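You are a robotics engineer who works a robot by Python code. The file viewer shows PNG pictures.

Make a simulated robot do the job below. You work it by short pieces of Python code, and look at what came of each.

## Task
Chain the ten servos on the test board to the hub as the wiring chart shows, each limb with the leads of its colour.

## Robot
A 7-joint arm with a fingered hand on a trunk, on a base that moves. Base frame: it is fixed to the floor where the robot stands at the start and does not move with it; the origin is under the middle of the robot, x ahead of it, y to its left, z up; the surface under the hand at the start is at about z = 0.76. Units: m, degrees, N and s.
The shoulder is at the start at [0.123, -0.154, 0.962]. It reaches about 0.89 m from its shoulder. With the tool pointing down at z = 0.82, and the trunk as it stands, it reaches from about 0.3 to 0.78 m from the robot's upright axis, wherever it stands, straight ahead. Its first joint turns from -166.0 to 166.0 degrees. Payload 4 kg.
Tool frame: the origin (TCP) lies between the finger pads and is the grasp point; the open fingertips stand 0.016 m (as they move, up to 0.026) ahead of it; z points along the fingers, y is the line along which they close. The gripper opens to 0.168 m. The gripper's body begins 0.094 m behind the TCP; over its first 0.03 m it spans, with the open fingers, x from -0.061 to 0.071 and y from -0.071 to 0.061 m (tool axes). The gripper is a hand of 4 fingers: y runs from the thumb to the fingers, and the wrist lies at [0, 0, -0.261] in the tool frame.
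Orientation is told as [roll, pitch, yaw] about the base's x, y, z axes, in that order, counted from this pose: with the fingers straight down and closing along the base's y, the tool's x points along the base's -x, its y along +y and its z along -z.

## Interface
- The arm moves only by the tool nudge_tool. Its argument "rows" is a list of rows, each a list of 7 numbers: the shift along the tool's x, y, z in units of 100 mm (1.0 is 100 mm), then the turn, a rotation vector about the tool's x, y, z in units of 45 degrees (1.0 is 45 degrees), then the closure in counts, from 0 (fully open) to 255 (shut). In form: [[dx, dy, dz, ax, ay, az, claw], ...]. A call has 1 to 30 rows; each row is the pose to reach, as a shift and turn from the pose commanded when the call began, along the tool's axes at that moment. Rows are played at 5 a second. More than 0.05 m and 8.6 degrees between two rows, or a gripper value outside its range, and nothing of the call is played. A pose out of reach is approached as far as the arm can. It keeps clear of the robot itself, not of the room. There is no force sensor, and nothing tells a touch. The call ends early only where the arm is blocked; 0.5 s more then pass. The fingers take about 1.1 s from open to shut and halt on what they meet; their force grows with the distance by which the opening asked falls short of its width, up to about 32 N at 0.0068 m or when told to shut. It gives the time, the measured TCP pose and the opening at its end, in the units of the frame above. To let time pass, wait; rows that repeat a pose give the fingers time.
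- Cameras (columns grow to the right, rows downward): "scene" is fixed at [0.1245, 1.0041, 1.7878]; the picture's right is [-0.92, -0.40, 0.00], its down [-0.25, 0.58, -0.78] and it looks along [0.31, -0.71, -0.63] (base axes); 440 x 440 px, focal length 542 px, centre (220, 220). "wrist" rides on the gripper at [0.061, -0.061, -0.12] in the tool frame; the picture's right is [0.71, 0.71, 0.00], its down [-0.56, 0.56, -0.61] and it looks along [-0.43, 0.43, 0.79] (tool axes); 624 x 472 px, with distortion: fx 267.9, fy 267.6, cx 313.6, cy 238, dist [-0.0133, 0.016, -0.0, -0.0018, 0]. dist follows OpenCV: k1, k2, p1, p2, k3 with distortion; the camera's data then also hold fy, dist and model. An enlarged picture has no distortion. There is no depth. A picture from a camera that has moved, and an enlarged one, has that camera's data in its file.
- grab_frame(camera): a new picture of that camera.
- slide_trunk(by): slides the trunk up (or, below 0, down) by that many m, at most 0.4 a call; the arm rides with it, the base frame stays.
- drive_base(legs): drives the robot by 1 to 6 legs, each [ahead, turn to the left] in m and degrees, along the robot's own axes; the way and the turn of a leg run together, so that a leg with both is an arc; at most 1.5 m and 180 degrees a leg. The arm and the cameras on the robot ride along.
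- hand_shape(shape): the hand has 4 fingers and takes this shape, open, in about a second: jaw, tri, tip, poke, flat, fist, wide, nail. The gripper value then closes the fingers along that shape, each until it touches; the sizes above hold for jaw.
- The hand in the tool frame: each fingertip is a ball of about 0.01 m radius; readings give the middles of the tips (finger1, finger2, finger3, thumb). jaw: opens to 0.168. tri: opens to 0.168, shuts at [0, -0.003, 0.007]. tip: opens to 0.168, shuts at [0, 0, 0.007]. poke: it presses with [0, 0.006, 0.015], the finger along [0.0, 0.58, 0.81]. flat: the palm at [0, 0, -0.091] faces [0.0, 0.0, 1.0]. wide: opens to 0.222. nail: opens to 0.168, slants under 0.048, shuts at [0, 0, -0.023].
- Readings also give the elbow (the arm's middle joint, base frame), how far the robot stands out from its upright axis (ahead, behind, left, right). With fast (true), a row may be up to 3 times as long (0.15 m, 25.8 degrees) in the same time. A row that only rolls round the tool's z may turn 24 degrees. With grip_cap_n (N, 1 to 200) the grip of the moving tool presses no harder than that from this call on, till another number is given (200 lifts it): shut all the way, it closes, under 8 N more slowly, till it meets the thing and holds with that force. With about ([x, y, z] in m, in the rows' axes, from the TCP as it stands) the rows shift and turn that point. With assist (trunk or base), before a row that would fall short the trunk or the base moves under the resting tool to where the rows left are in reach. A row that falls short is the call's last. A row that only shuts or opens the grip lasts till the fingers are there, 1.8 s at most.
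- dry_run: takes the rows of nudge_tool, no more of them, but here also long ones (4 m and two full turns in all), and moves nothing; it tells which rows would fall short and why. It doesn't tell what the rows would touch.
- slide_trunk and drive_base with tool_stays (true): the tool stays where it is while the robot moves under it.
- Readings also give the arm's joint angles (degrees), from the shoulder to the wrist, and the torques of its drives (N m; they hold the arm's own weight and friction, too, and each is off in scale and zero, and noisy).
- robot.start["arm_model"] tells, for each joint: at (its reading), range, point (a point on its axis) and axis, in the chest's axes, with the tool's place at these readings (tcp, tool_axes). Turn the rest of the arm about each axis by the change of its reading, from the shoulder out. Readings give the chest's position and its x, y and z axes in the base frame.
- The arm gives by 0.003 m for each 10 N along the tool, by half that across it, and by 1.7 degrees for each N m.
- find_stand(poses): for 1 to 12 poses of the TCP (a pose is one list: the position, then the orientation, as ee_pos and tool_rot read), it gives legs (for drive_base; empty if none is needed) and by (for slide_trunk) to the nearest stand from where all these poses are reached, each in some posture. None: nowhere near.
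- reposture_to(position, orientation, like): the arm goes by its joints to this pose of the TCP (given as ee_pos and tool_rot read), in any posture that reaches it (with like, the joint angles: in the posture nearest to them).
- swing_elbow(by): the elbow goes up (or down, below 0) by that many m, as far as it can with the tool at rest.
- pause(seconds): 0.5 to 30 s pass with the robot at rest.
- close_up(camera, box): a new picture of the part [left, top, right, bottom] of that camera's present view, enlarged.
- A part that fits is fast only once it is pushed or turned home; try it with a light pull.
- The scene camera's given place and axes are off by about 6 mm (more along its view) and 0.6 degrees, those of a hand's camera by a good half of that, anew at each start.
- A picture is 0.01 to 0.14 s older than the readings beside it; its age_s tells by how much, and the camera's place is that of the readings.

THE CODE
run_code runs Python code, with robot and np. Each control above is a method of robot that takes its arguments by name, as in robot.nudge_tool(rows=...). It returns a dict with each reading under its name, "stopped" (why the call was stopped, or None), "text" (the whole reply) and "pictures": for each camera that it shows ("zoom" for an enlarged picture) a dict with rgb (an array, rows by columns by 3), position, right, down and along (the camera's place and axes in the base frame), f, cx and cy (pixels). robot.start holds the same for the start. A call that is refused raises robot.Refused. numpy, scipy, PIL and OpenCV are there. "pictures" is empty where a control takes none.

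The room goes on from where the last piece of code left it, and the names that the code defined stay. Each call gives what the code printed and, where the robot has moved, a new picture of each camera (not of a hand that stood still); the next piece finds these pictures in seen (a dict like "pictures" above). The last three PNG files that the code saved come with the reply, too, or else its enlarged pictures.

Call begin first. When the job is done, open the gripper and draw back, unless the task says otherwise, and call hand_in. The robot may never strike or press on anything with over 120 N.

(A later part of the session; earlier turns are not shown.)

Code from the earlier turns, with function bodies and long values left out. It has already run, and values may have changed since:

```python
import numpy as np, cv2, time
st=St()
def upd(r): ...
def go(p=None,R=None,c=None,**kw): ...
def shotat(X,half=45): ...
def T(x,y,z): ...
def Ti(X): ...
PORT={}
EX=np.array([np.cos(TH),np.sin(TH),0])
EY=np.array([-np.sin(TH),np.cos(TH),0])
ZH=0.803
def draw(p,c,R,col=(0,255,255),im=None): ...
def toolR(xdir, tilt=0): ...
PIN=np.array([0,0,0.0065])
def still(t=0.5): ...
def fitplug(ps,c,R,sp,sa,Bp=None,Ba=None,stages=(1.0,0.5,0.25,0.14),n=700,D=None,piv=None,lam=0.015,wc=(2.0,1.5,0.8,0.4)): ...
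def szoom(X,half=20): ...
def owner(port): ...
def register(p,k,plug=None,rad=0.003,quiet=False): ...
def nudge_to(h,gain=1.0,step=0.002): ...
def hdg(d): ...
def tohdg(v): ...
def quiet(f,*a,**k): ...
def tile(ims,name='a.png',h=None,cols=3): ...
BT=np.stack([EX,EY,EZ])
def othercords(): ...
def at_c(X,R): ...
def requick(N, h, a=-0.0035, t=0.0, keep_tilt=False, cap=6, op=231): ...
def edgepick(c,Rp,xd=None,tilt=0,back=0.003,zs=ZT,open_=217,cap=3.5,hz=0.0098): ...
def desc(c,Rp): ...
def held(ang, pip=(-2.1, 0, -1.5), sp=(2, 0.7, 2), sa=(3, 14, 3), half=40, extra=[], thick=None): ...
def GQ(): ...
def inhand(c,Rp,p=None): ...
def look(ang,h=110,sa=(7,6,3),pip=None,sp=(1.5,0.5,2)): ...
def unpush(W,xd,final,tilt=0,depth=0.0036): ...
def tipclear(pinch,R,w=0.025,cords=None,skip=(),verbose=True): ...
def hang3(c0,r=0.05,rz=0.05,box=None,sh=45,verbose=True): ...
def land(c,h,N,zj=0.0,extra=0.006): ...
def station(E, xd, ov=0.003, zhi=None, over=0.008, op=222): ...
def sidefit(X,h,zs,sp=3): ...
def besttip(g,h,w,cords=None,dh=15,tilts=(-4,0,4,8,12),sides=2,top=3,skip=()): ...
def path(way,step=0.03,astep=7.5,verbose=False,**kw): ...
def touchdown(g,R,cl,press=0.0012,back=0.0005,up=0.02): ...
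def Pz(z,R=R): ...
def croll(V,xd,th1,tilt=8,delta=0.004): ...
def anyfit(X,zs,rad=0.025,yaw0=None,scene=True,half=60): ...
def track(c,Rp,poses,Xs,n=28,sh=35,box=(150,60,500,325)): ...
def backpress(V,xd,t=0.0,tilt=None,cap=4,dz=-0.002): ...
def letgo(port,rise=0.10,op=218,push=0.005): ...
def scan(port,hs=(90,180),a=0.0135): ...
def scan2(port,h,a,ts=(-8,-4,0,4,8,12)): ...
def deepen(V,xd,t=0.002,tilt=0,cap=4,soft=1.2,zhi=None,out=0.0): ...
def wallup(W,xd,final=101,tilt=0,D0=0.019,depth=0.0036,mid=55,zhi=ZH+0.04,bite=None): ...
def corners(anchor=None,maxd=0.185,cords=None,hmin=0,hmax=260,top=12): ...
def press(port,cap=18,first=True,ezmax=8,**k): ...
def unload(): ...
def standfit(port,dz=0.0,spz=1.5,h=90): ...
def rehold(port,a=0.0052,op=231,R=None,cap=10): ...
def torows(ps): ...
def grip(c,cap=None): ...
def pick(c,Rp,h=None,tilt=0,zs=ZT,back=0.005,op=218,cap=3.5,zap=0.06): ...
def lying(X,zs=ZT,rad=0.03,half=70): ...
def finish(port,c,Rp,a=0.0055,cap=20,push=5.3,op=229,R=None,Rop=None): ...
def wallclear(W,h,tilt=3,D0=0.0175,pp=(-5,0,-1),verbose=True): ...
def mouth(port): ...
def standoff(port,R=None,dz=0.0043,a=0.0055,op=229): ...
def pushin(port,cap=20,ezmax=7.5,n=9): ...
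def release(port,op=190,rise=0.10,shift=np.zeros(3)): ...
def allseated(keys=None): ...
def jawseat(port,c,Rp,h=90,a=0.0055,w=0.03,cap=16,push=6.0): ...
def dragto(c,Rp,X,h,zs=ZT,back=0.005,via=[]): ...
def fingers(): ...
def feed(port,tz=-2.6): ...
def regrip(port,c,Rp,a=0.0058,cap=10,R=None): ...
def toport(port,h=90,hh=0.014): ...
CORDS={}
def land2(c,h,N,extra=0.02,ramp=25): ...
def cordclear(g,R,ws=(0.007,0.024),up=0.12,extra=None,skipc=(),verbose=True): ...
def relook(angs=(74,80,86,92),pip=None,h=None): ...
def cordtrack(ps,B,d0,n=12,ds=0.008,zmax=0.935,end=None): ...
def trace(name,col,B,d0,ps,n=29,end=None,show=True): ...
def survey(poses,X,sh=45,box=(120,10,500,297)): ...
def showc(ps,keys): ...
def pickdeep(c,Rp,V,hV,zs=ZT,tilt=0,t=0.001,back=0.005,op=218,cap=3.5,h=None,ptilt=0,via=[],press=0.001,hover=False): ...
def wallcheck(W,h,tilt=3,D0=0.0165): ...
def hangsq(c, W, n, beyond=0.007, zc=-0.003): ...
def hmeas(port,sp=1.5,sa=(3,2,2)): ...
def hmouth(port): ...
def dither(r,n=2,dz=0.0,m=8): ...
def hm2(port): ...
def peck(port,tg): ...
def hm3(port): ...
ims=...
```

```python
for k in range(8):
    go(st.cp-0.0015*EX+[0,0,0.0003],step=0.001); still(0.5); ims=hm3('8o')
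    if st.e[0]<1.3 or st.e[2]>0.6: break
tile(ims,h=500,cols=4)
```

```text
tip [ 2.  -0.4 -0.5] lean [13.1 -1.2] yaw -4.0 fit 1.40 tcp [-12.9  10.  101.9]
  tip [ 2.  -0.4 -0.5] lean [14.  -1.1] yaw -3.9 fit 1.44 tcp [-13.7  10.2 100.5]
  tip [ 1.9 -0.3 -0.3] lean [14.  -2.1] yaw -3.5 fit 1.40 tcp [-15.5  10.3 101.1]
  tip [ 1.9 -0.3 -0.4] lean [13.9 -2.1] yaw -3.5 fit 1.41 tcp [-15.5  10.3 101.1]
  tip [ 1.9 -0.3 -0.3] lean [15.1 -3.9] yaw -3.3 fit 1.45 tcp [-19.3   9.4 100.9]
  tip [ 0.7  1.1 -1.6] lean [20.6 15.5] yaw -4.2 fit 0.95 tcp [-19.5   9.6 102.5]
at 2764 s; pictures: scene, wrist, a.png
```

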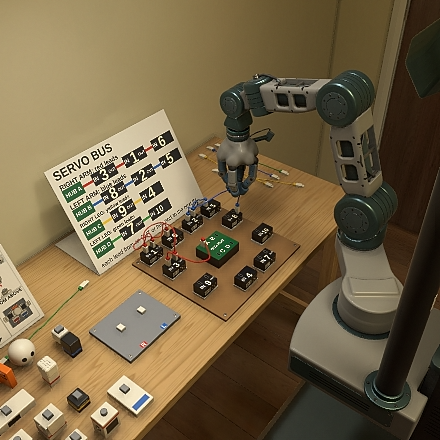

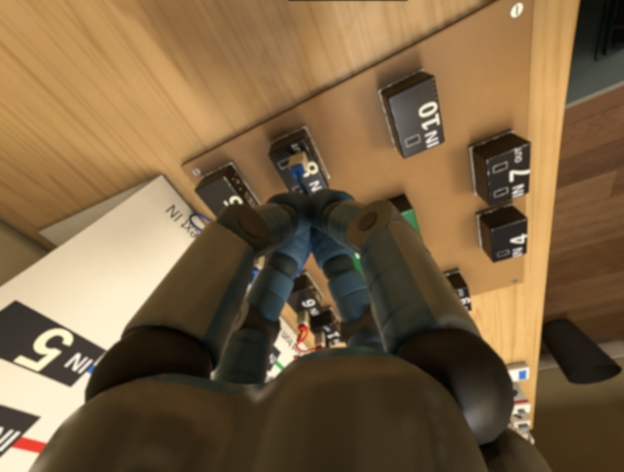

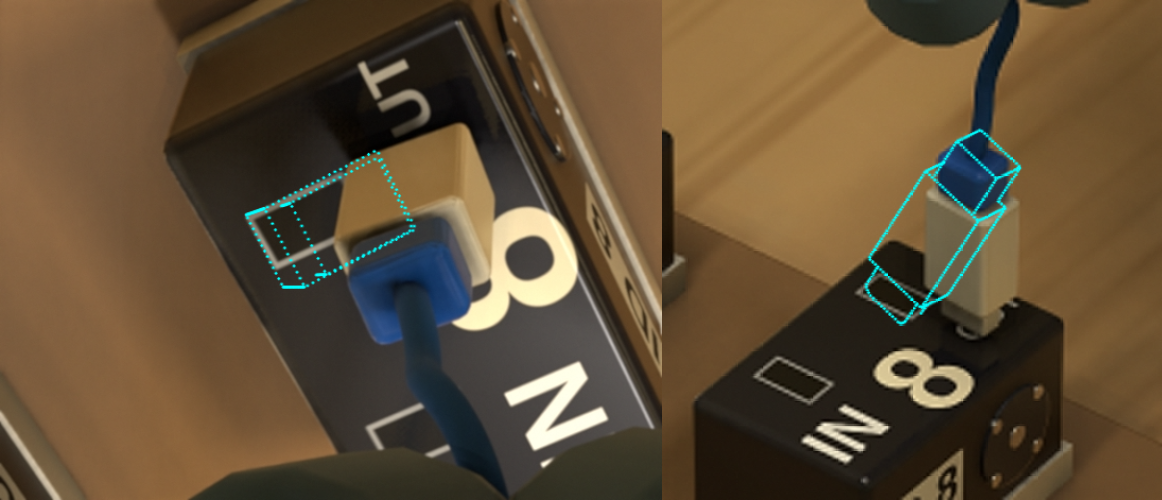

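```python
go(st.cp+[0,0,0.008],step=0.003); still(1.0); c,Rp,h,ims=hang3(st.p-[0,0.012,0.083],r=0.02,rz=0.01)
c,Rp,h,ims=hangsq(c,T(0.044,-0.0985,ZH),EY,beyond=0.005); st.off=st.p-c
go(PORT['8o']+[0,0,0.017+0.008]+st.off-(st.p-st.cp),step=0.005); still(1.5); ims=hmeas('8o',3)
def peck2(port,tg,tol=0.4):
    for i in range(7):
        st.e=st.e-np.r_[tg,0]
        if np.hypot(*st.e[:2])<tol and st.e[2]<4.6: break
        quiet(nudge_to,4.0,0.8,0.0007); still(0.5); ims=quiet(hmeas,port,1.0)
    print('  from',np.round(st.e,1),'yaw',round(st.yawerr,1)); p0=st.p.copy()
    go(st.cp-[0,0,(st.e[2]+1.5)/1000],step=0.003); still(0.8); print(np.round(BT@(st.p-p0)*1000,1)); return hm2(port)
ims=peck2('8o',[0.5,-0.2])
tile(ims,h=500,cols=4)
```

```text
hanging at [ 0.0374 -0.1405  0.828 ] face normal 84.1 down 90 fit 1.88
hanging at [ 0.0426 -0.0868  0.8302] face normal 91.0 down 89 fit 2.28
  hang tip [-0.4 -0.9  9. ] lean [-0.4 -1. ] yaw 1.6 fit 1.21 0.62 err [-1.1 -0.2 -1.1]
  from [0.5 0.9 3.7] yaw 0.4
[-0.6 -1.3 -7.1]
  hang tip [ 0.5 -9.1 -0.1] lean [ -2.7 -19. ] yaw -6.6 fit 1.52 0.56 err [-0.9  0.2 -2.2]
at 2836 s; pictures: scene, wrist, a.png
```

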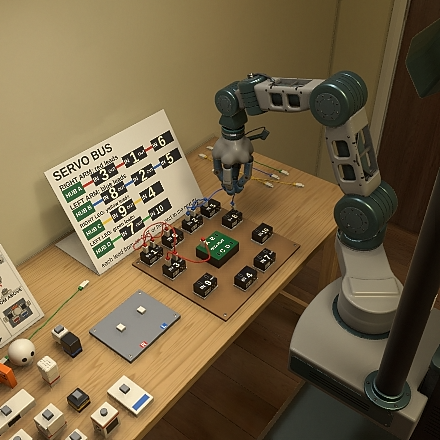

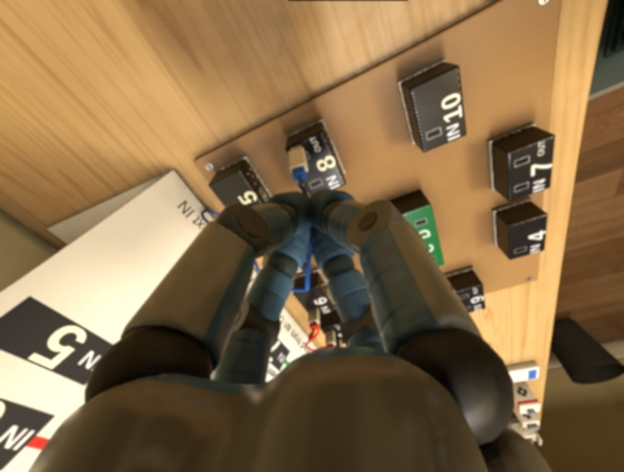

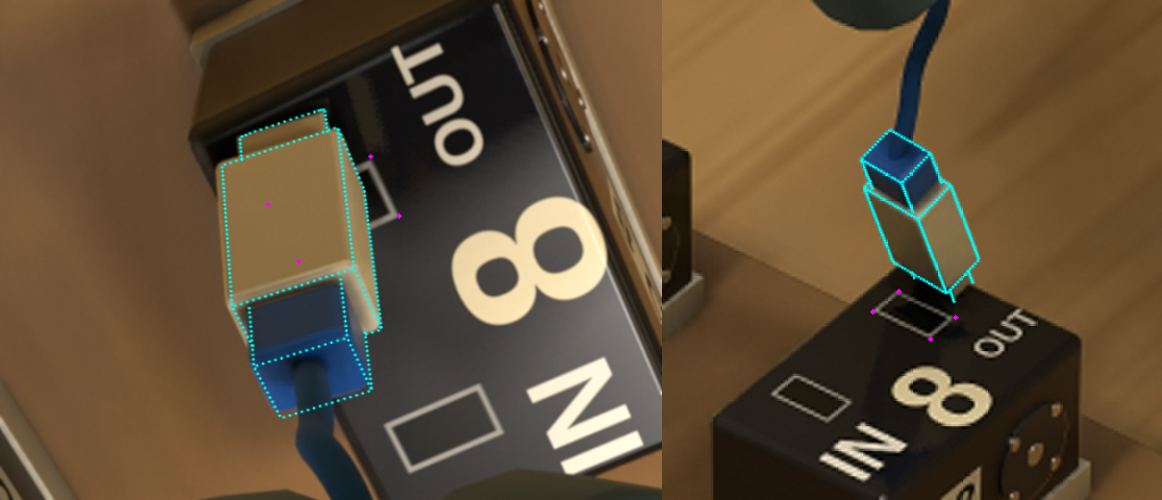

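```python
go(st.cp+[0,0,0.010],step=0.002); still(1.0); st.off=st.p-(PORT['8o']+[0,0,0.024]); ims=hmeas('8o',3,(6,2,2))
print({k:v for k,v in st.r.items() if k not in('pictures','text')})
```

```text
  hang tip [0.4 0.1 9. ] lean [-0.2 -0.3] yaw 3.6 fit 1.19 0.64 err [-0.4  0.4 -0.9]
{'stopped': None, 'time': 2840.8, 'ee_pos': [0.5719, -0.1259, 0.914], 'tool_rot': [0.1, 0.0, 4.7], 'grip_width': 0.0001, 'shape': 'jaw', 'fingertips': [[0.0104, -0.0002, 0.0099], [0.0009, 0.0121, 0.0094], [-0.0107, 0.001, 0.0112], [0.0, -0.0091, 0.01]], 'joint angles': [52.7, -52.1, 14.9, 97.3, -0.3, 67.8, -110.0], 'joint torques': [0.94, 1.04, -10.24, -7.89, 0.03, -0.03, -0.17], 'elbow': [0.3042, -0.0529, 1.2508], 'trunk travel left (down, up)': [-0.49, 0.1], 'robot x, y, heading': [0.0828, 0.1436, -14.8], 'stands out': [0.6, 0.255, 0.267, 0.267], 'chest position': [0.0821, 0.1447, 1.0061], 'chest axes': [[0.9661, -0.2582, 0.0], [0.2582, 0.9661, 0.0], [0.0, 0.0, 1.0]]}
at 2843 s; pictures: scene, wrist, 3985_zoom.png, 3986_zoom.png
```

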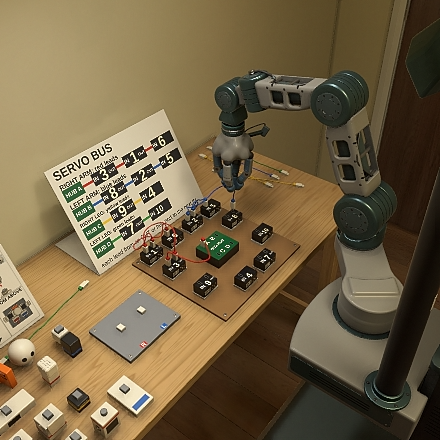

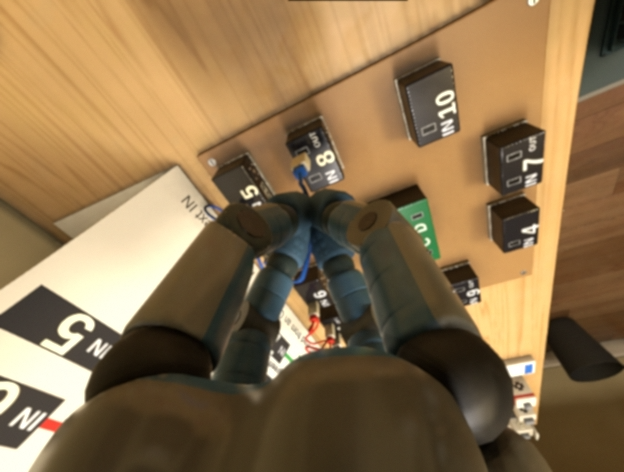

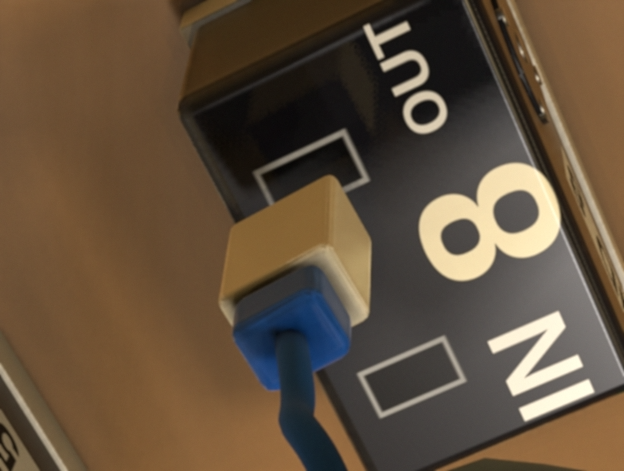

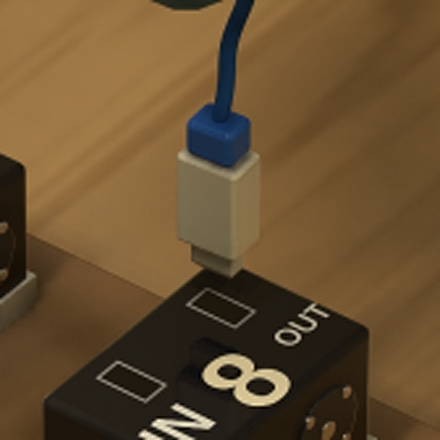

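```python
def trunk(by):
    p0=st.p.copy(); r=robot.slide_trunk(by=by); upd(r); st.cp=st.cp+[0,0,by]; still(0.6); return np.round(BT@(st.p-p0)*1000,1)
c=st.p-st.off
c,Rp,h,ims=hangsq(c,T(0.044,-0.0985,ZH),EY,beyond=0.005); st.off=st.p-c
go(PORT['8o']+[0,0,0.017+0.008]+st.off-(st.p-st.cp),step=0.005); still(1.5); ims=hmeas('8o',3)
def halign(port,tg,tol=0.3,hz=6.5,n=10):
    ims=None
    for i in range(n):
        e=st.e-np.r_[tg,0]
        if np.hypot(*e[:2])<tol and st.e[2]>2.5: break
        st.e=e; quiet(nudge_to,hz,0.7,0.0007); still(0.5); ims=quiet(hmeas,port,1.0)
    print('  aligned',i,np.round(st.e,1),'yaw',round(st.yawerr,1)); return ims
halign('8o',[0.5,-0.1])
print(trunk(-0.003)); ims=hmeas('8o',1.0)
tile(ims,h=500,cols=4)
```

```text
hanging at [ 0.0439 -0.0893  0.8304] face normal 90.3 down 90 fit 2.27
  hang tip [0.3 0.6 8. ] lean [-0.4 -0.5] yaw 0.7 fit 1.21 0.66 err [-0.3  1.5 -0.5]
  aligned 1 [ 0.4 -0.2  6.6] yaw 0.6
[ 0.9 -0.8 -1.8]
  hang tip [ 1.1 -0.2  3.6] lean [ 0.5 -0.6] yaw -0.9 fit 1.25 0.63 err [-0.   0.7  0.2]
at 2881 s; pictures: scene, wrist, a.png
```

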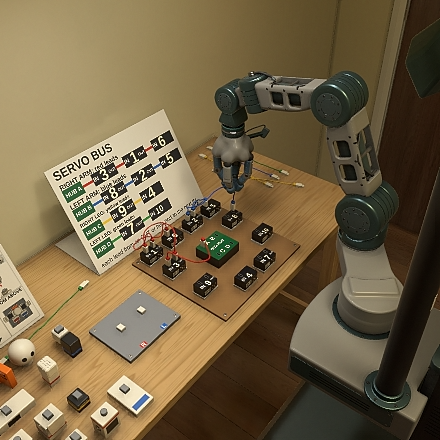

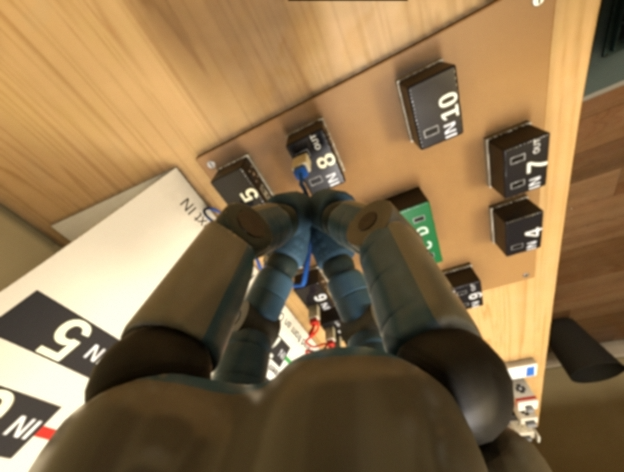

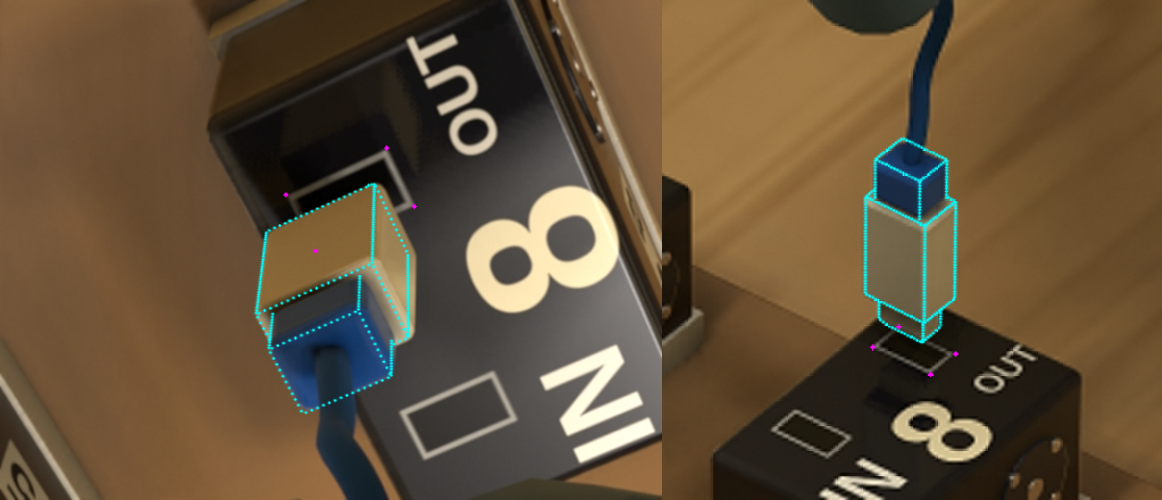

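```python
halign('8o',[0.45,-0.1],tol=0.3,hz=3.5)
print(trunk(-0.003)); ims=hmeas('8o',1.0)
print(trunk(-0.002)); ims=hm3('8o')
tile(ims,h=500,cols=4)
```

```text
aligned 1 [0.4 0.1 3.8] yaw 0.3
[-0.9 -0.  -3.9]
  hang tip [ 1.2 -0.3  1.1] lean [-5.3  0.4] yaw -1.6 fit 1.30 0.65 err [-0.6  0.6 -0.6]
[ 0.7 -1.1 -3.2]
  tip [ 0.9 -0.2  1.3] lean [-12.9   0.8] yaw -4.0 fit 1.33 tcp [ -3.2   7.7 100. ]
at 2897 s; pictures: scene, wrist, a.png
```

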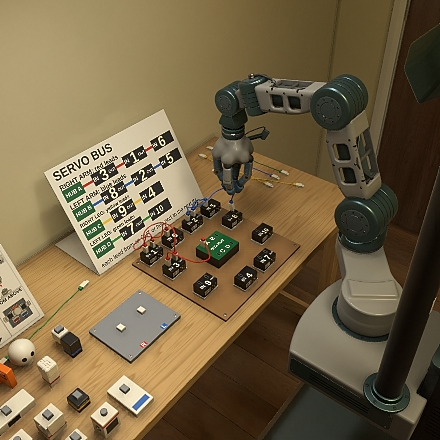

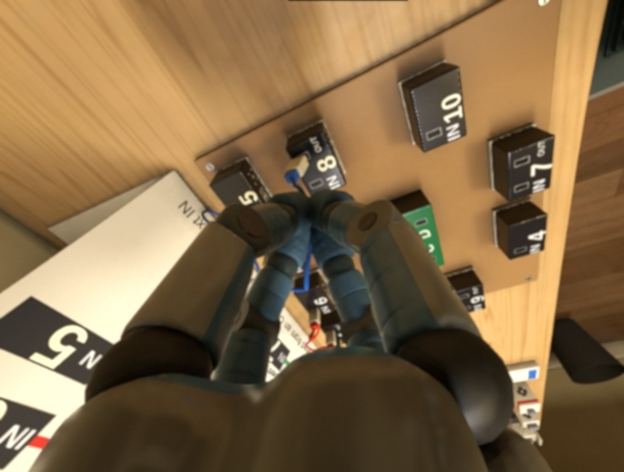

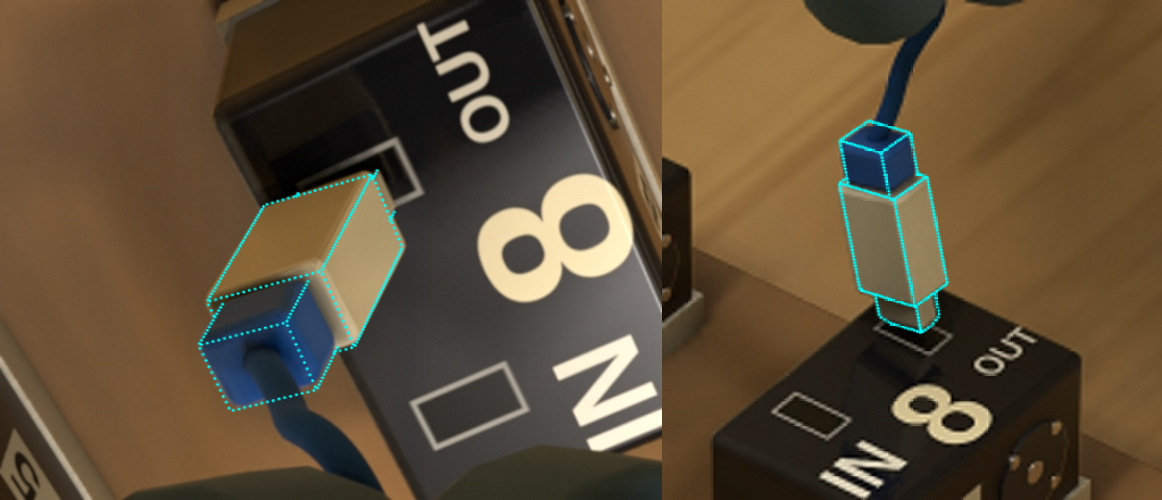

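```python
go(st.cp+[0,0,0.004],step=0.002); trunk(0.008); trunk(0.008)
A2=PORT['2i']+[0,0,0.027]
def gapto(A): return np.linalg.norm(st.p+st.R@PIN-A)*1000
go(T(0.025,-0.135,0.915),toolR(hdg(180)),step=0.005,astep=3); still(1.0)
c,Rp,h,ims=hang3(st.p-[0,0,0.083],r=0.03,rz=0.02); print('dist',gapto(A2),'drop',np.round(BT@(st.p-c)*1000,1))
go(T(0.012,-0.148,0.915),step=0.003); still(1.0)
c,Rp,h,ims=hang3(st.p-[0,0,0.078],r=0.03,rz=0.02); print('dist',gapto(A2),'drop',np.round(BT@(st.p-c)*1000,1))
tile(ims+[szoom(T(0.07,-0.09,0.86),50)['rgb']],h=500,cols=4)
```

```text
hanging at [ 0.0262 -0.1426  0.8274] face normal 85.0 down 89 fit 1.98
dist 168.7848863253559 drop [-0.7  7.6 85.7]
hanging at [ 0.0127 -0.1556  0.8272] face normal 88.0 down 89 fit 1.75
dist 186.51259077633773 drop [-1.6  7.7 86.7]
at 2920 s; pictures: scene, wrist, a.png
```

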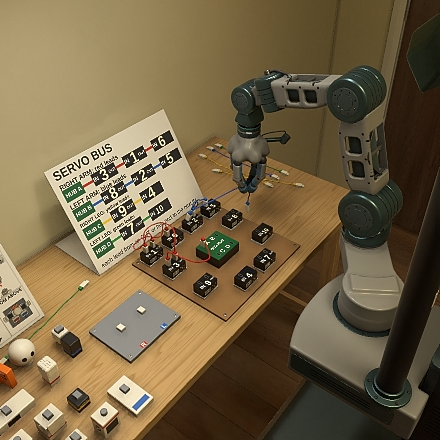

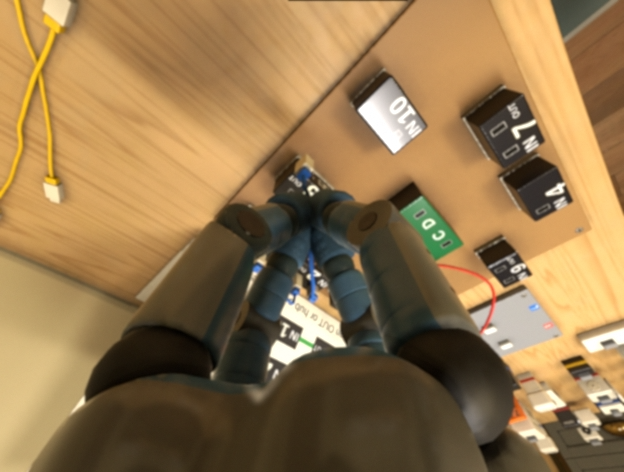

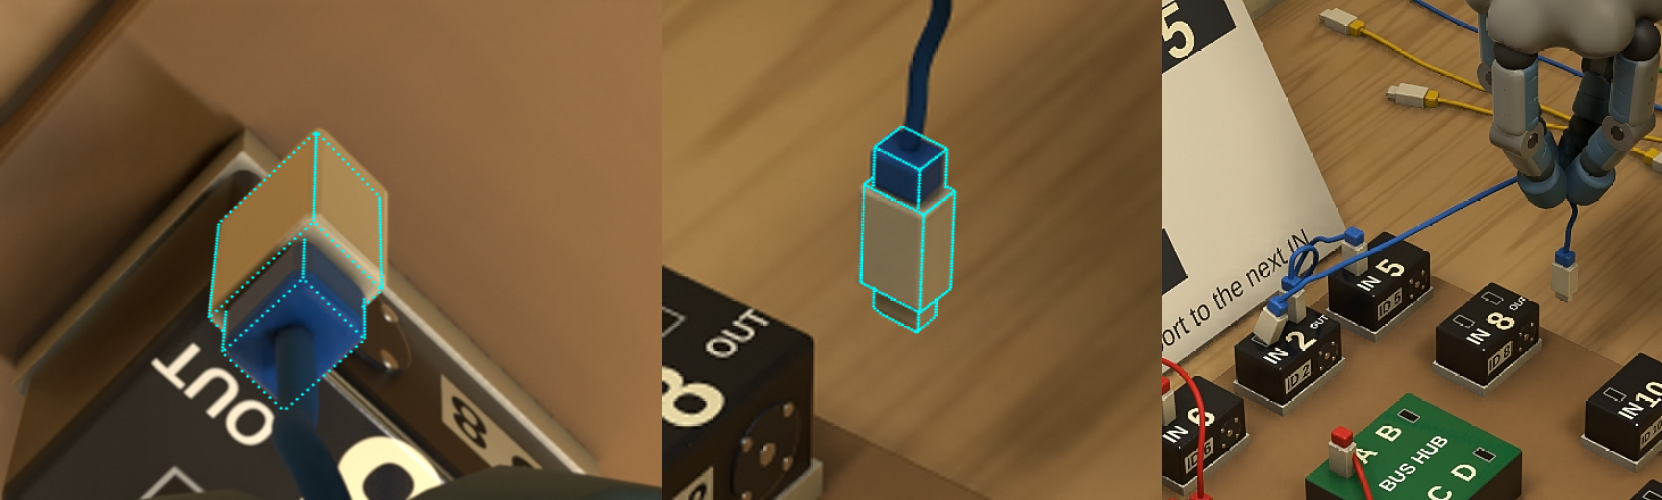

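```python
go(T(0.04,-0.115,0.912),step=0.004); still(1.0)
z=szoom(PORT['2i']+[0,0,0.014],14); print(np.round(st.tips*1000,1))
tile([z['rgb'],szoom(T(0.07,-0.09,0.86),50)['rgb'],shotat(st.p+st.R@PIN,40)['rgb']],h=560,cols=4)
```

```text
[[ 10.4  -0.2   9.9]
 [  0.9  12.1   9.4]
 [-10.7   1.   11.2]
 [  0.   -9.1  10. ]]
at 2928 s; pictures: scene, wrist, a.png
```

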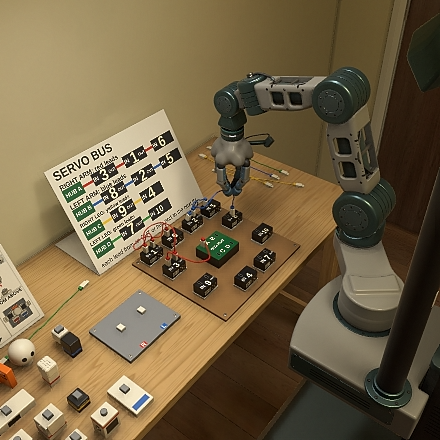

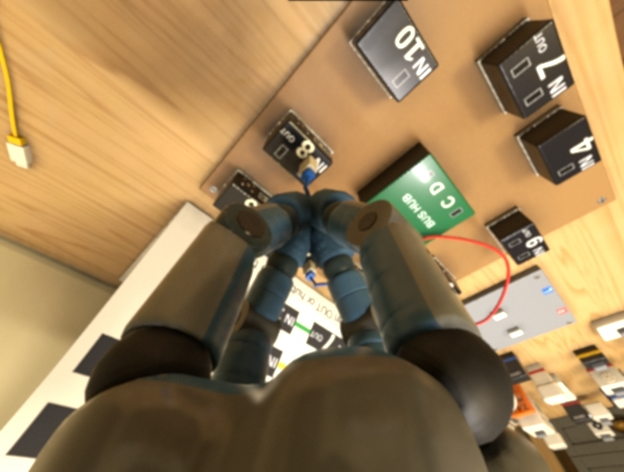

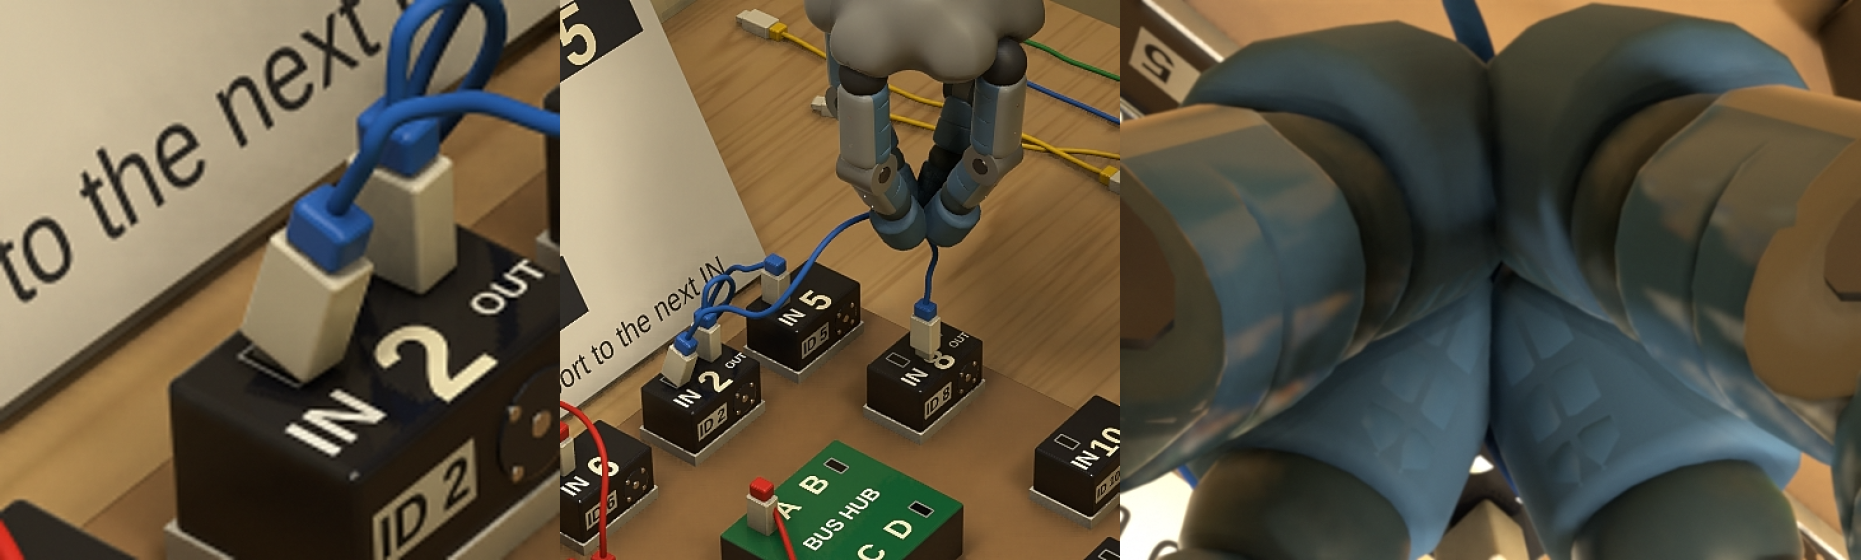

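```python
B2old=CORDS.pop('B2')
corners(PORT['2i']+[0,0,0.027],0.19,othercords(),0,360,top=14)
for W,h in ((T(0.052,-0.0985,ZH),270),(T(0.044,-0.0985,ZH),265),(T(0.052,-0.0985,ZH),260),(T(0.052,-0.1519,ZH),90),(T(0.0611,-0.125,ZH),180),(T(0.0395,-0.02,ZH),180),(T(0.0,-0.0447,ZH),90),(T(0.0267,-0.125,ZH),0)):
    for t in (3,8): wallcheck(W,h,t)
for x,y in ((-0.008,-0.015),(-0.015,-0.01)):
  for h in (180,195,210,225,240,255,270):
    g=T(x,y,ZH+0.0103); R=toolR(hdg(h)); r=tipclear(g,R,0.024,verbose=False); print(x,y,h,r.min(0),cordclear(g,R,verbose=False))
```

```text
 corner (0.1067, 0.1519, 135, 'out', 0, np.float64(26.9), np.float64(5.8), np.float64(0.2), np.float64(0.184))
 corner (0.1067, 0.1519, 315, 'in', 0, np.float64(26.9), np.float64(5.8), np.float64(0.2), np.float64(0.184))
 corner (0.1411, 0.0983, 315, 'out', 0, np.float64(4.7), np.float64(22.2), np.float64(0.2), np.float64(0.13))
 corner (0.1411, 0.0983, 135, 'in', 0, np.float64(4.7), np.float64(22.2), np.float64(0.2), np.float64(0.13))
 corner (0.1411, 0.1519, 45, 'out', 0, np.float64(4.7), np.float64(-10.6), np.float64(0.2), np.float64(0.183))
 corner (0.1411, 0.1519, 225, 'in', 0, np.float64(4.7), np.float64(-10.6), np.float64(0.2), np.float64(0.183))
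 corner (0.1411, 0.0152, 315, 'out', 0, np.float64(4.7), np.float64(-7.7), np.float64(0.2), np.float64(0.052))
 corner (0.1411, 0.0152, 135, 'in', 0, np.float64(4.7), np.float64(-7.7), np.float64(0.2), np.float64(0.052))
 corner (0.1411, 0.0688, 45, 'out', 0, np.float64(4.7), np.float64(38.8), np.float64(0.2), np.float64(0.101))
 corner (0.1411, 0.0688, 225, 'in', 0, np.float64(4.7), np.float64(38.8), np.float64(0.2), np.float64(0.101))
 corner (0.1411, -0.0688, 315, 'out', 0, np.float64(4.7), np.float64(50.4), np.float64(0.2), np.float64(0.049))
 corner (0.1411, -0.0688, 135, 'in', 0, np.float64(4.7), np.float64(50.4), np.float64(0.2), np.float64(0.049))
 corner (0.1411, -0.0152, 45, 'out', 0, np.float64(4.7), np.float64(49.1), np.float64(0.2), np.float64(0.032))
 corner (0.1411, -0.0152, 225, 'in', 0, np.float64(4.7), np.float64(49.1), np.float64(0.2), np.float64(0.032))
 wall [ 0.052  -0.0985] 270 3 [7.8 4.1 1.1 1.3] cords 24
 wall [ 0.052  -0.0985] 270 8 [1.8 5.9 3.1 3.1] cords 24
 wall [ 0.044  -0.0985] 265 3 [7.6 4.1 4.5 4.1] cords 25
 wall [ 0.044  -0.0985] 265 8 [1.6 5.9 6.3 5.8] cords 25
 wall [ 0.052  -0.0985] 260 3 [ 7.1  4.1 16.2  4.1] cords 24
 wall [ 0.052  -0.0985] 260 8 [ 0.9  5.9 22.   4. ] cords 25
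 wall [ 0.052  -0.1519] 90 3 [ 5.   6.2 26.2  6.2] cords 25
 wall [ 0.052  -0.1519] 90 8 [-2.6  7.5 37.2  7. ] cords 25
 wall [ 0.0611 -0.125 ] 180 3 [-1.2  4.1  8.7  4.1] cords 25
 wall [ 0.0611 -0.125 ] 180 8 [-3.2  5.9 16.3  5.9] cords 25
 wall [ 0.0395 -0.02  ] 180 3 [-10.2   1.5  -0.8   4.1] cords 25
 wall [ 0.0395 -0.02  ] 180 8 [-9.4  0.7  3.8  5.9] cords 25
 wall [ 0.     -0.0447] 90 3 [-20.2   4.1  17.2   4.1] cords -9
 wall [ 0.     -0.0447] 90 8 [-19.8   5.9  23.2   5.9] cords -11
 wall [ 0.0267 -0.125 ] 0 3 [-20.6   4.1   9.3   4.1] cords 25
 wall [ 0.0267 -0.125 ] 0 8 [-26.4   5.9  11.4   5.9] cords 25
-0.008 -0.015 180 [2.4 0.1 4.2 0.1] 12
-0.008 -0.015 195 [ 3.8  0.1 11.4  0.1] 17
-0.008 -0.015 210 [10.5  0.1 17.5  0.1] 17
-0.008 -0.015 225 [ 8.7  0.1 15.5  0.1] 0
-0.008 -0.015 240 [1.6 0.1 6.  0.1] -3
-0.008 -0.015 255 [ 6.1  0.1 11.7  0.1] 12
-0.008 -0.015 270 [26.5  0.1 28.9  0.1] 4
-0.015 -0.01 180 [ 2.7  0.1 12.7  0.1] 12
-0.015 -0.01 195 [ 1.6  0.1 14.9  0.1] 14
-0.015 -0.01 210 [ 5.5  0.1 21.6  0.1] 14
-0.015 -0.01 225 [13.3  0.1 12.8  0.1] -1
-0.015 -0.01 240 [2.4 0.1 1.  0.1] 0
-0.015 -0.01 255 [ 2.4  0.1 13.7  0.1] 11
-0.015 -0.01 270 [21.5  0.1 23.4  0.1] -4
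at 2928 s; pictures: none, as the robot has not moved
```

```python
for V,h in ((T(0.0267,-0.1519,ZH),225),(T(0.0267,-0.0985,ZH),135),(T(0.0611,-0.1519,ZH),135),(T(0.0611,-0.0985,ZH),225),(T(0.0395,-0.0447,ZH),135),(T(-0.0395,-0.0447,ZH),225),(T(-0.0395,-0.0447,ZH),210),(T(-0.0395,-0.0447,ZH),200)):
    for t in (0,4,8):
        R=toolR(hdg(h),t); r=tipclear(V+[0,0,0.002],R,0.008,verbose=False); print(np.round(Ti(V)[:2],4),h,t,r[1:].min(0),cordclear(V+[0,0,0.002],R,ws=(0.007,0.007),verbose=False),round(np.linalg.norm(V-A2),3))
go(T(0.01,-0.06,0.915),step=0.005); still(1.0)
c,Rp,h,ims=hang3(st.p-[0,0,0.085],r=0.03,rz=0.02)
```

```text
[ 0.0267 -0.1519] 225 0 [36.3 -0.1  2.7 -0.1] 25 0.164
[ 0.0267 -0.1519] 225 4 [29.5 -0.1 10.1 -0.1] 25 0.164
[ 0.0267 -0.1519] 225 8 [22.8 -0.1 15.1 -0.1] 25 0.164
[ 0.0267 -0.0985] 135 0 [-6.  -0.3  9.1 -0.1] 25 0.129
[ 0.0267 -0.0985] 135 4 [-7.9 -0.3 11.4 -0.1] 25 0.129
[ 0.0267 -0.0985] 135 8 [-8.8 -0.3 15.2 -0.1] 25 0.129
[ 0.0611 -0.1519] 135 0 [21.4 -0.1 36.3 -0.1] 25 0.145
[ 0.0611 -0.1519] 135 4 [19.2 -0.1 43.1 -0.1] 25 0.145
[ 0.0611 -0.1519] 135 8 [12.8 -0.1 49.8 -0.1] 25 0.145
[ 0.0611 -0.0985] 225 0 [ 26.3  -0.3 -14.2  -0.1] 25 0.103
[ 0.0611 -0.0985] 225 4 [ 19.5  -0.3 -13.5  -0.1] 25 0.103
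[ 0.0611 -0.0985] 225 8 [ 12.8  -0.3 -12.5  -0.1] 25 0.103
[ 0.0395 -0.0447] 135 0 [-6.7 -0.1 -6.7 -0.1] 18 0.097
[ 0.0395 -0.0447] 135 4 [-13.5  -0.1  -0.1  -0.1] 18 0.097
[ 0.0395 -0.0447] 135 8 [-20.2  -0.1   1.2  -0.1] 17 0.097
[-0.0395 -0.0447] 225 0 [ 19.3  -0.1 -11.5  -0.1] 1 0.174
[-0.0395 -0.0447] 225 4 [ 18.5  -0.1 -10.8  -0.1] 2 0.174
[-0.0395 -0.0447] 225 8 [12.8 -0.1 -9.8 -0.1] 4 0.174
[-0.0395 -0.0447] 210 0 [14.4 -2.9 -4.1  2.1] 25 0.174
[-0.0395 -0.0447] 210 4 [13.6 -2.9  1.1  2.1] 25 0.174
[-0.0395 -0.0447] 210 8 [12.8 -2.9  7.3  2.1] 25 0.174
[-0.0395 -0.0447] 200 0 [-0.5 -5.   2.4  3.1] 25 0.174
[-0.0395 -0.0447] 200 4 [-1.2 -5.   5.5  3.1] 25 0.174
[-0.0395 -0.0447] 200 8 [-2.3 -5.  10.1  3.1] 25 0.174
hanging at [ 0.0106 -0.0662  0.8267] face normal 87.7 down 90 fit 2.31
at 2937 s; pictures: scene, wrist, 4053_zoom.png, 4054_zoom.png, 4055_zoom.png
```

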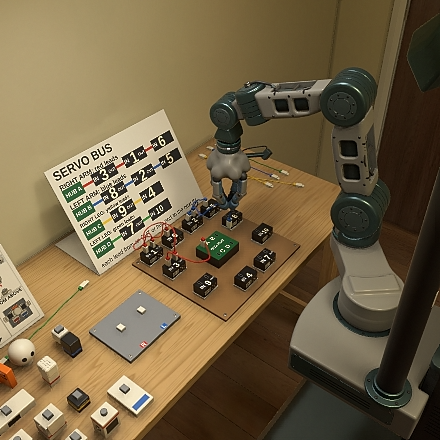

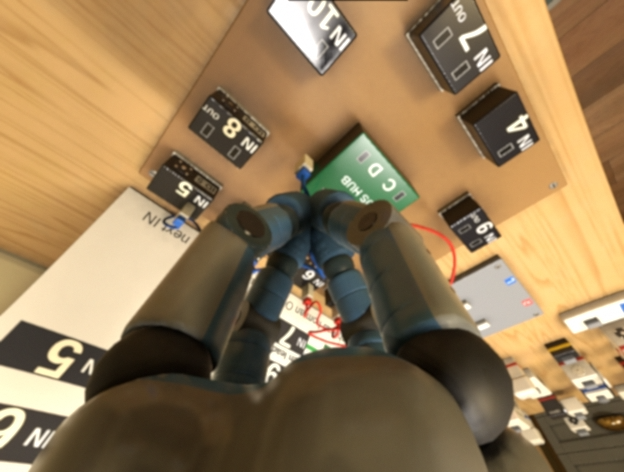

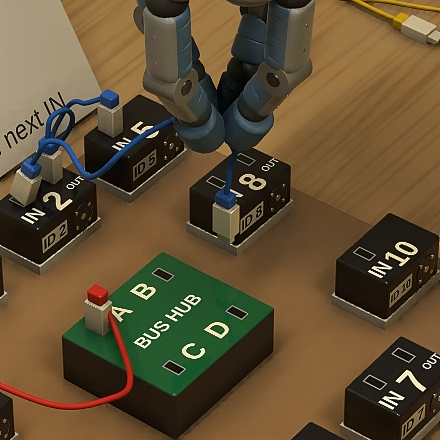

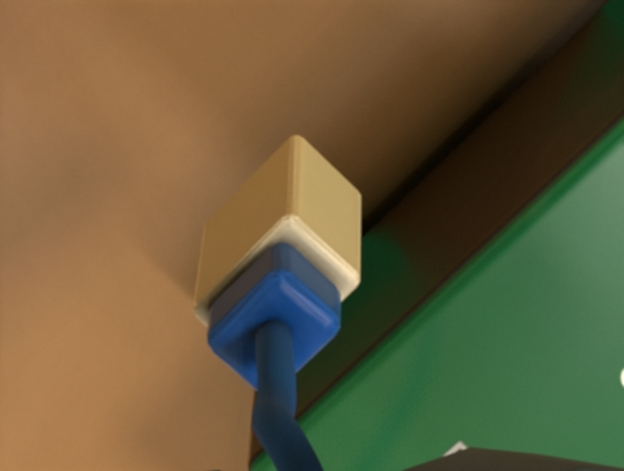

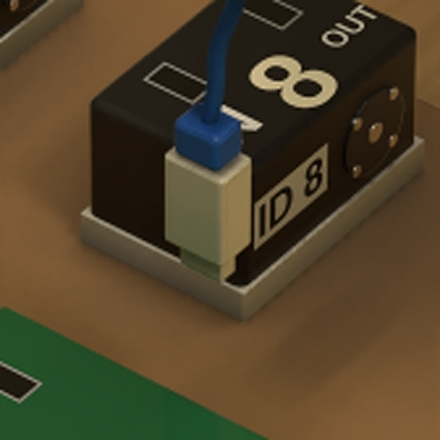

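```python
c,Rp,ims=land2(c,88,T(-0.016,-0.02,ZH),extra=0.012)
tile(ims+[szoom(T(0.04,-0.02,0.83),50)['rgb']],h=500,cols=4)
```

```text
plug [-0.0154 -0.0111  0.8072] hdg 177.7 slope 2.7 width elev 74.1 normal elev -15.7
  fit 0.95 1.08 side True
at 2948 s; pictures: scene, wrist, a.png
```

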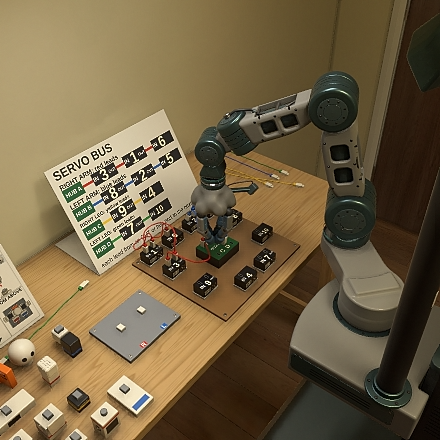

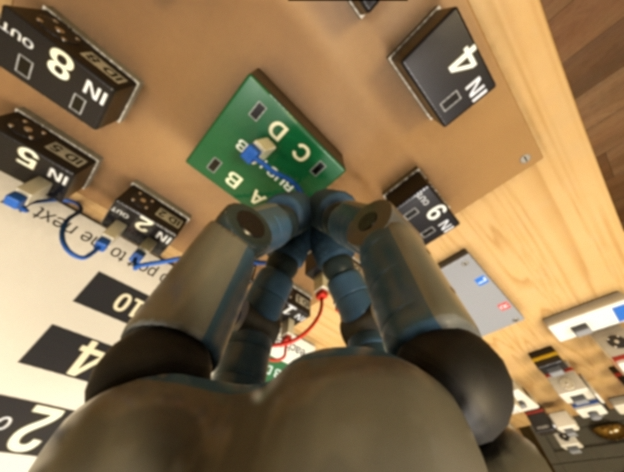

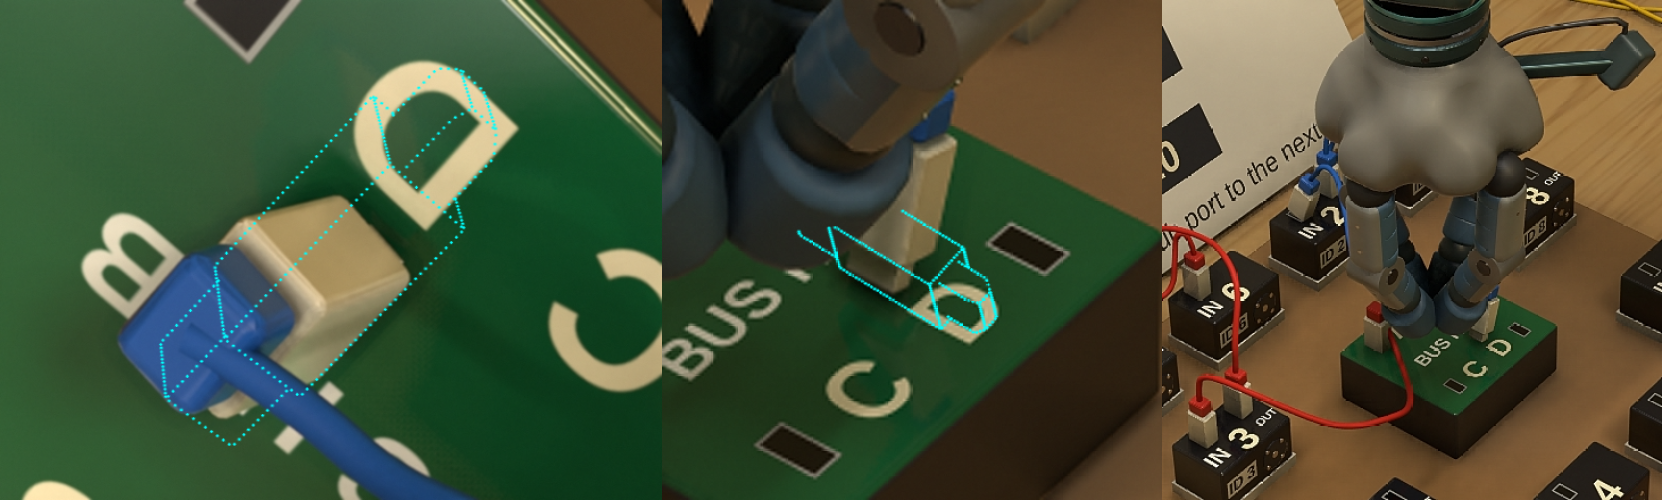

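```python
print(np.round(Ti(st.p),4)); out=[]
for k in range(3):
    go(st.cp+0.008*EY+0.002*EX-[0,0,0.002],step=0.003); still(0.6); out.append(shotat(T(-0.01,-0.005,0.815),60)['rgb'])
print(np.round(Ti(st.p),4))
tile(out+[szoom(T(0.02,0.0,0.83),36)['rgb']],h=450,cols=2)
```

```text
[-0.0153  0.0317  0.8698]
[-0.0099  0.0561  0.8645]
at 2955 s; pictures: scene, wrist, a.png
```

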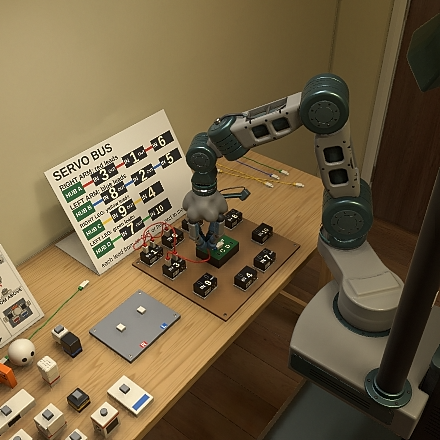

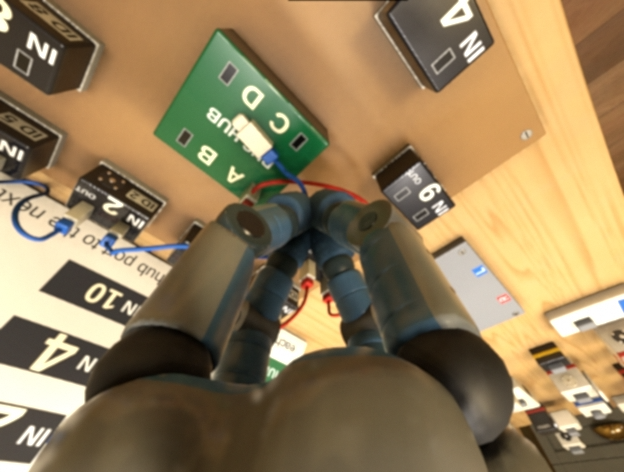

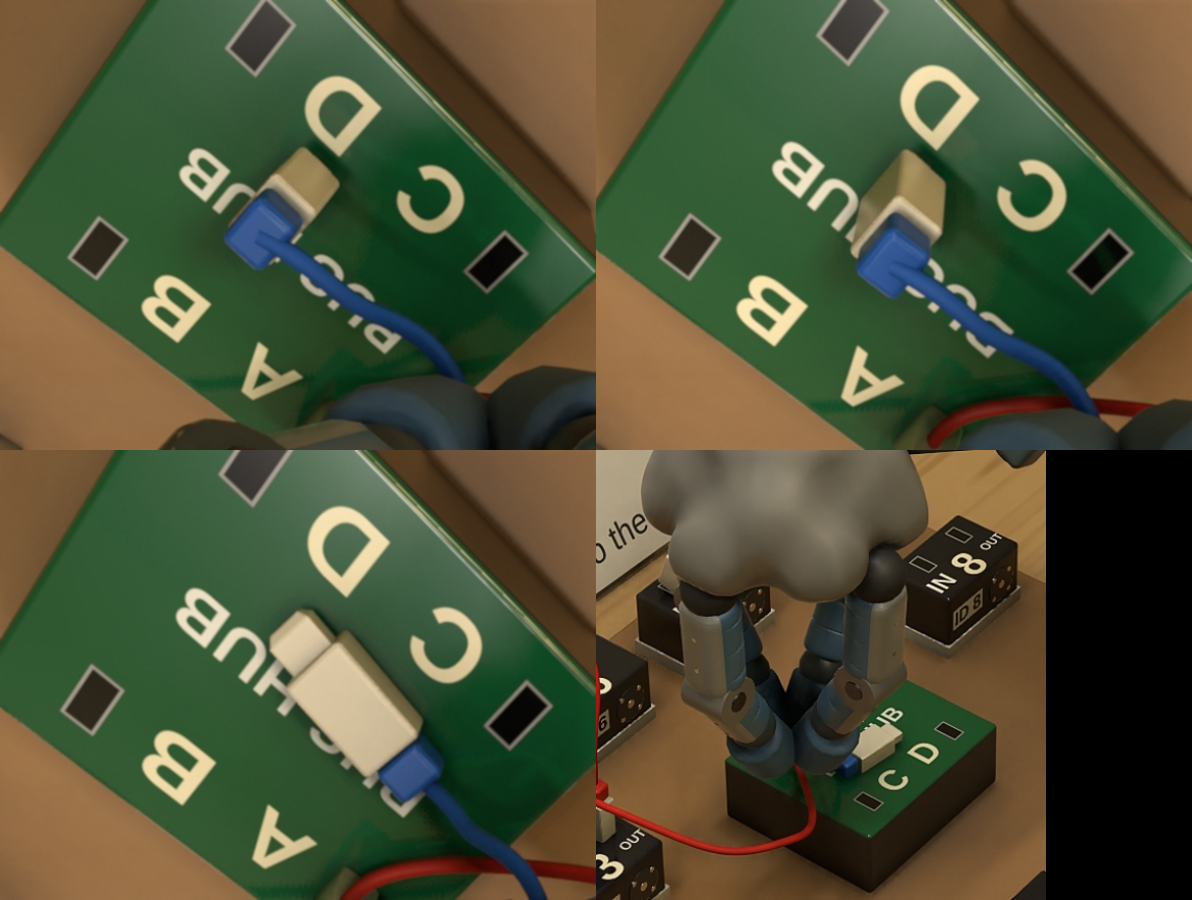

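```python
c,Rp,ims=lying(T(-0.008,0.005,ZH),ZH,0.015); Bt=c-0.014*Rp[:,0]; z=st.cp[2]
path([(np.r_[(Bt+0.031*hdg(a))[:2],z],None,255,0.004) for a in (70,45,20,0,-25)]); still(0.6)
c,Rp,ims1=lying(c,ZH,0.015); out=ims+ims1
for k in range(3):
    go(st.cp+0.007*hdg(-35),step=0.003); still(0.6); c,Rp,i2=lying(c,ZH,0.015); out+=i2
    if tohdg(Rp[:,0])%360<215: break
tile(out+[szoom(T(0.04,0.0,0.83),45)['rgb']],h=400,cols=3)
```

```text
plug at [-0.0092  0.0053  0.8068] heading in table frame -97.8 fit 0.83 2.35 0.94
plug at [ 0.0013 -0.0138  0.807 ] heading in table frame -90.1 fit -0.22 0.72 -0.09
plug at [ 0.0077 -0.0272  0.8068] heading in table frame 170.1 fit 0.81 2.23 0.98
at 2977 s; pictures: scene, wrist, a.png
```

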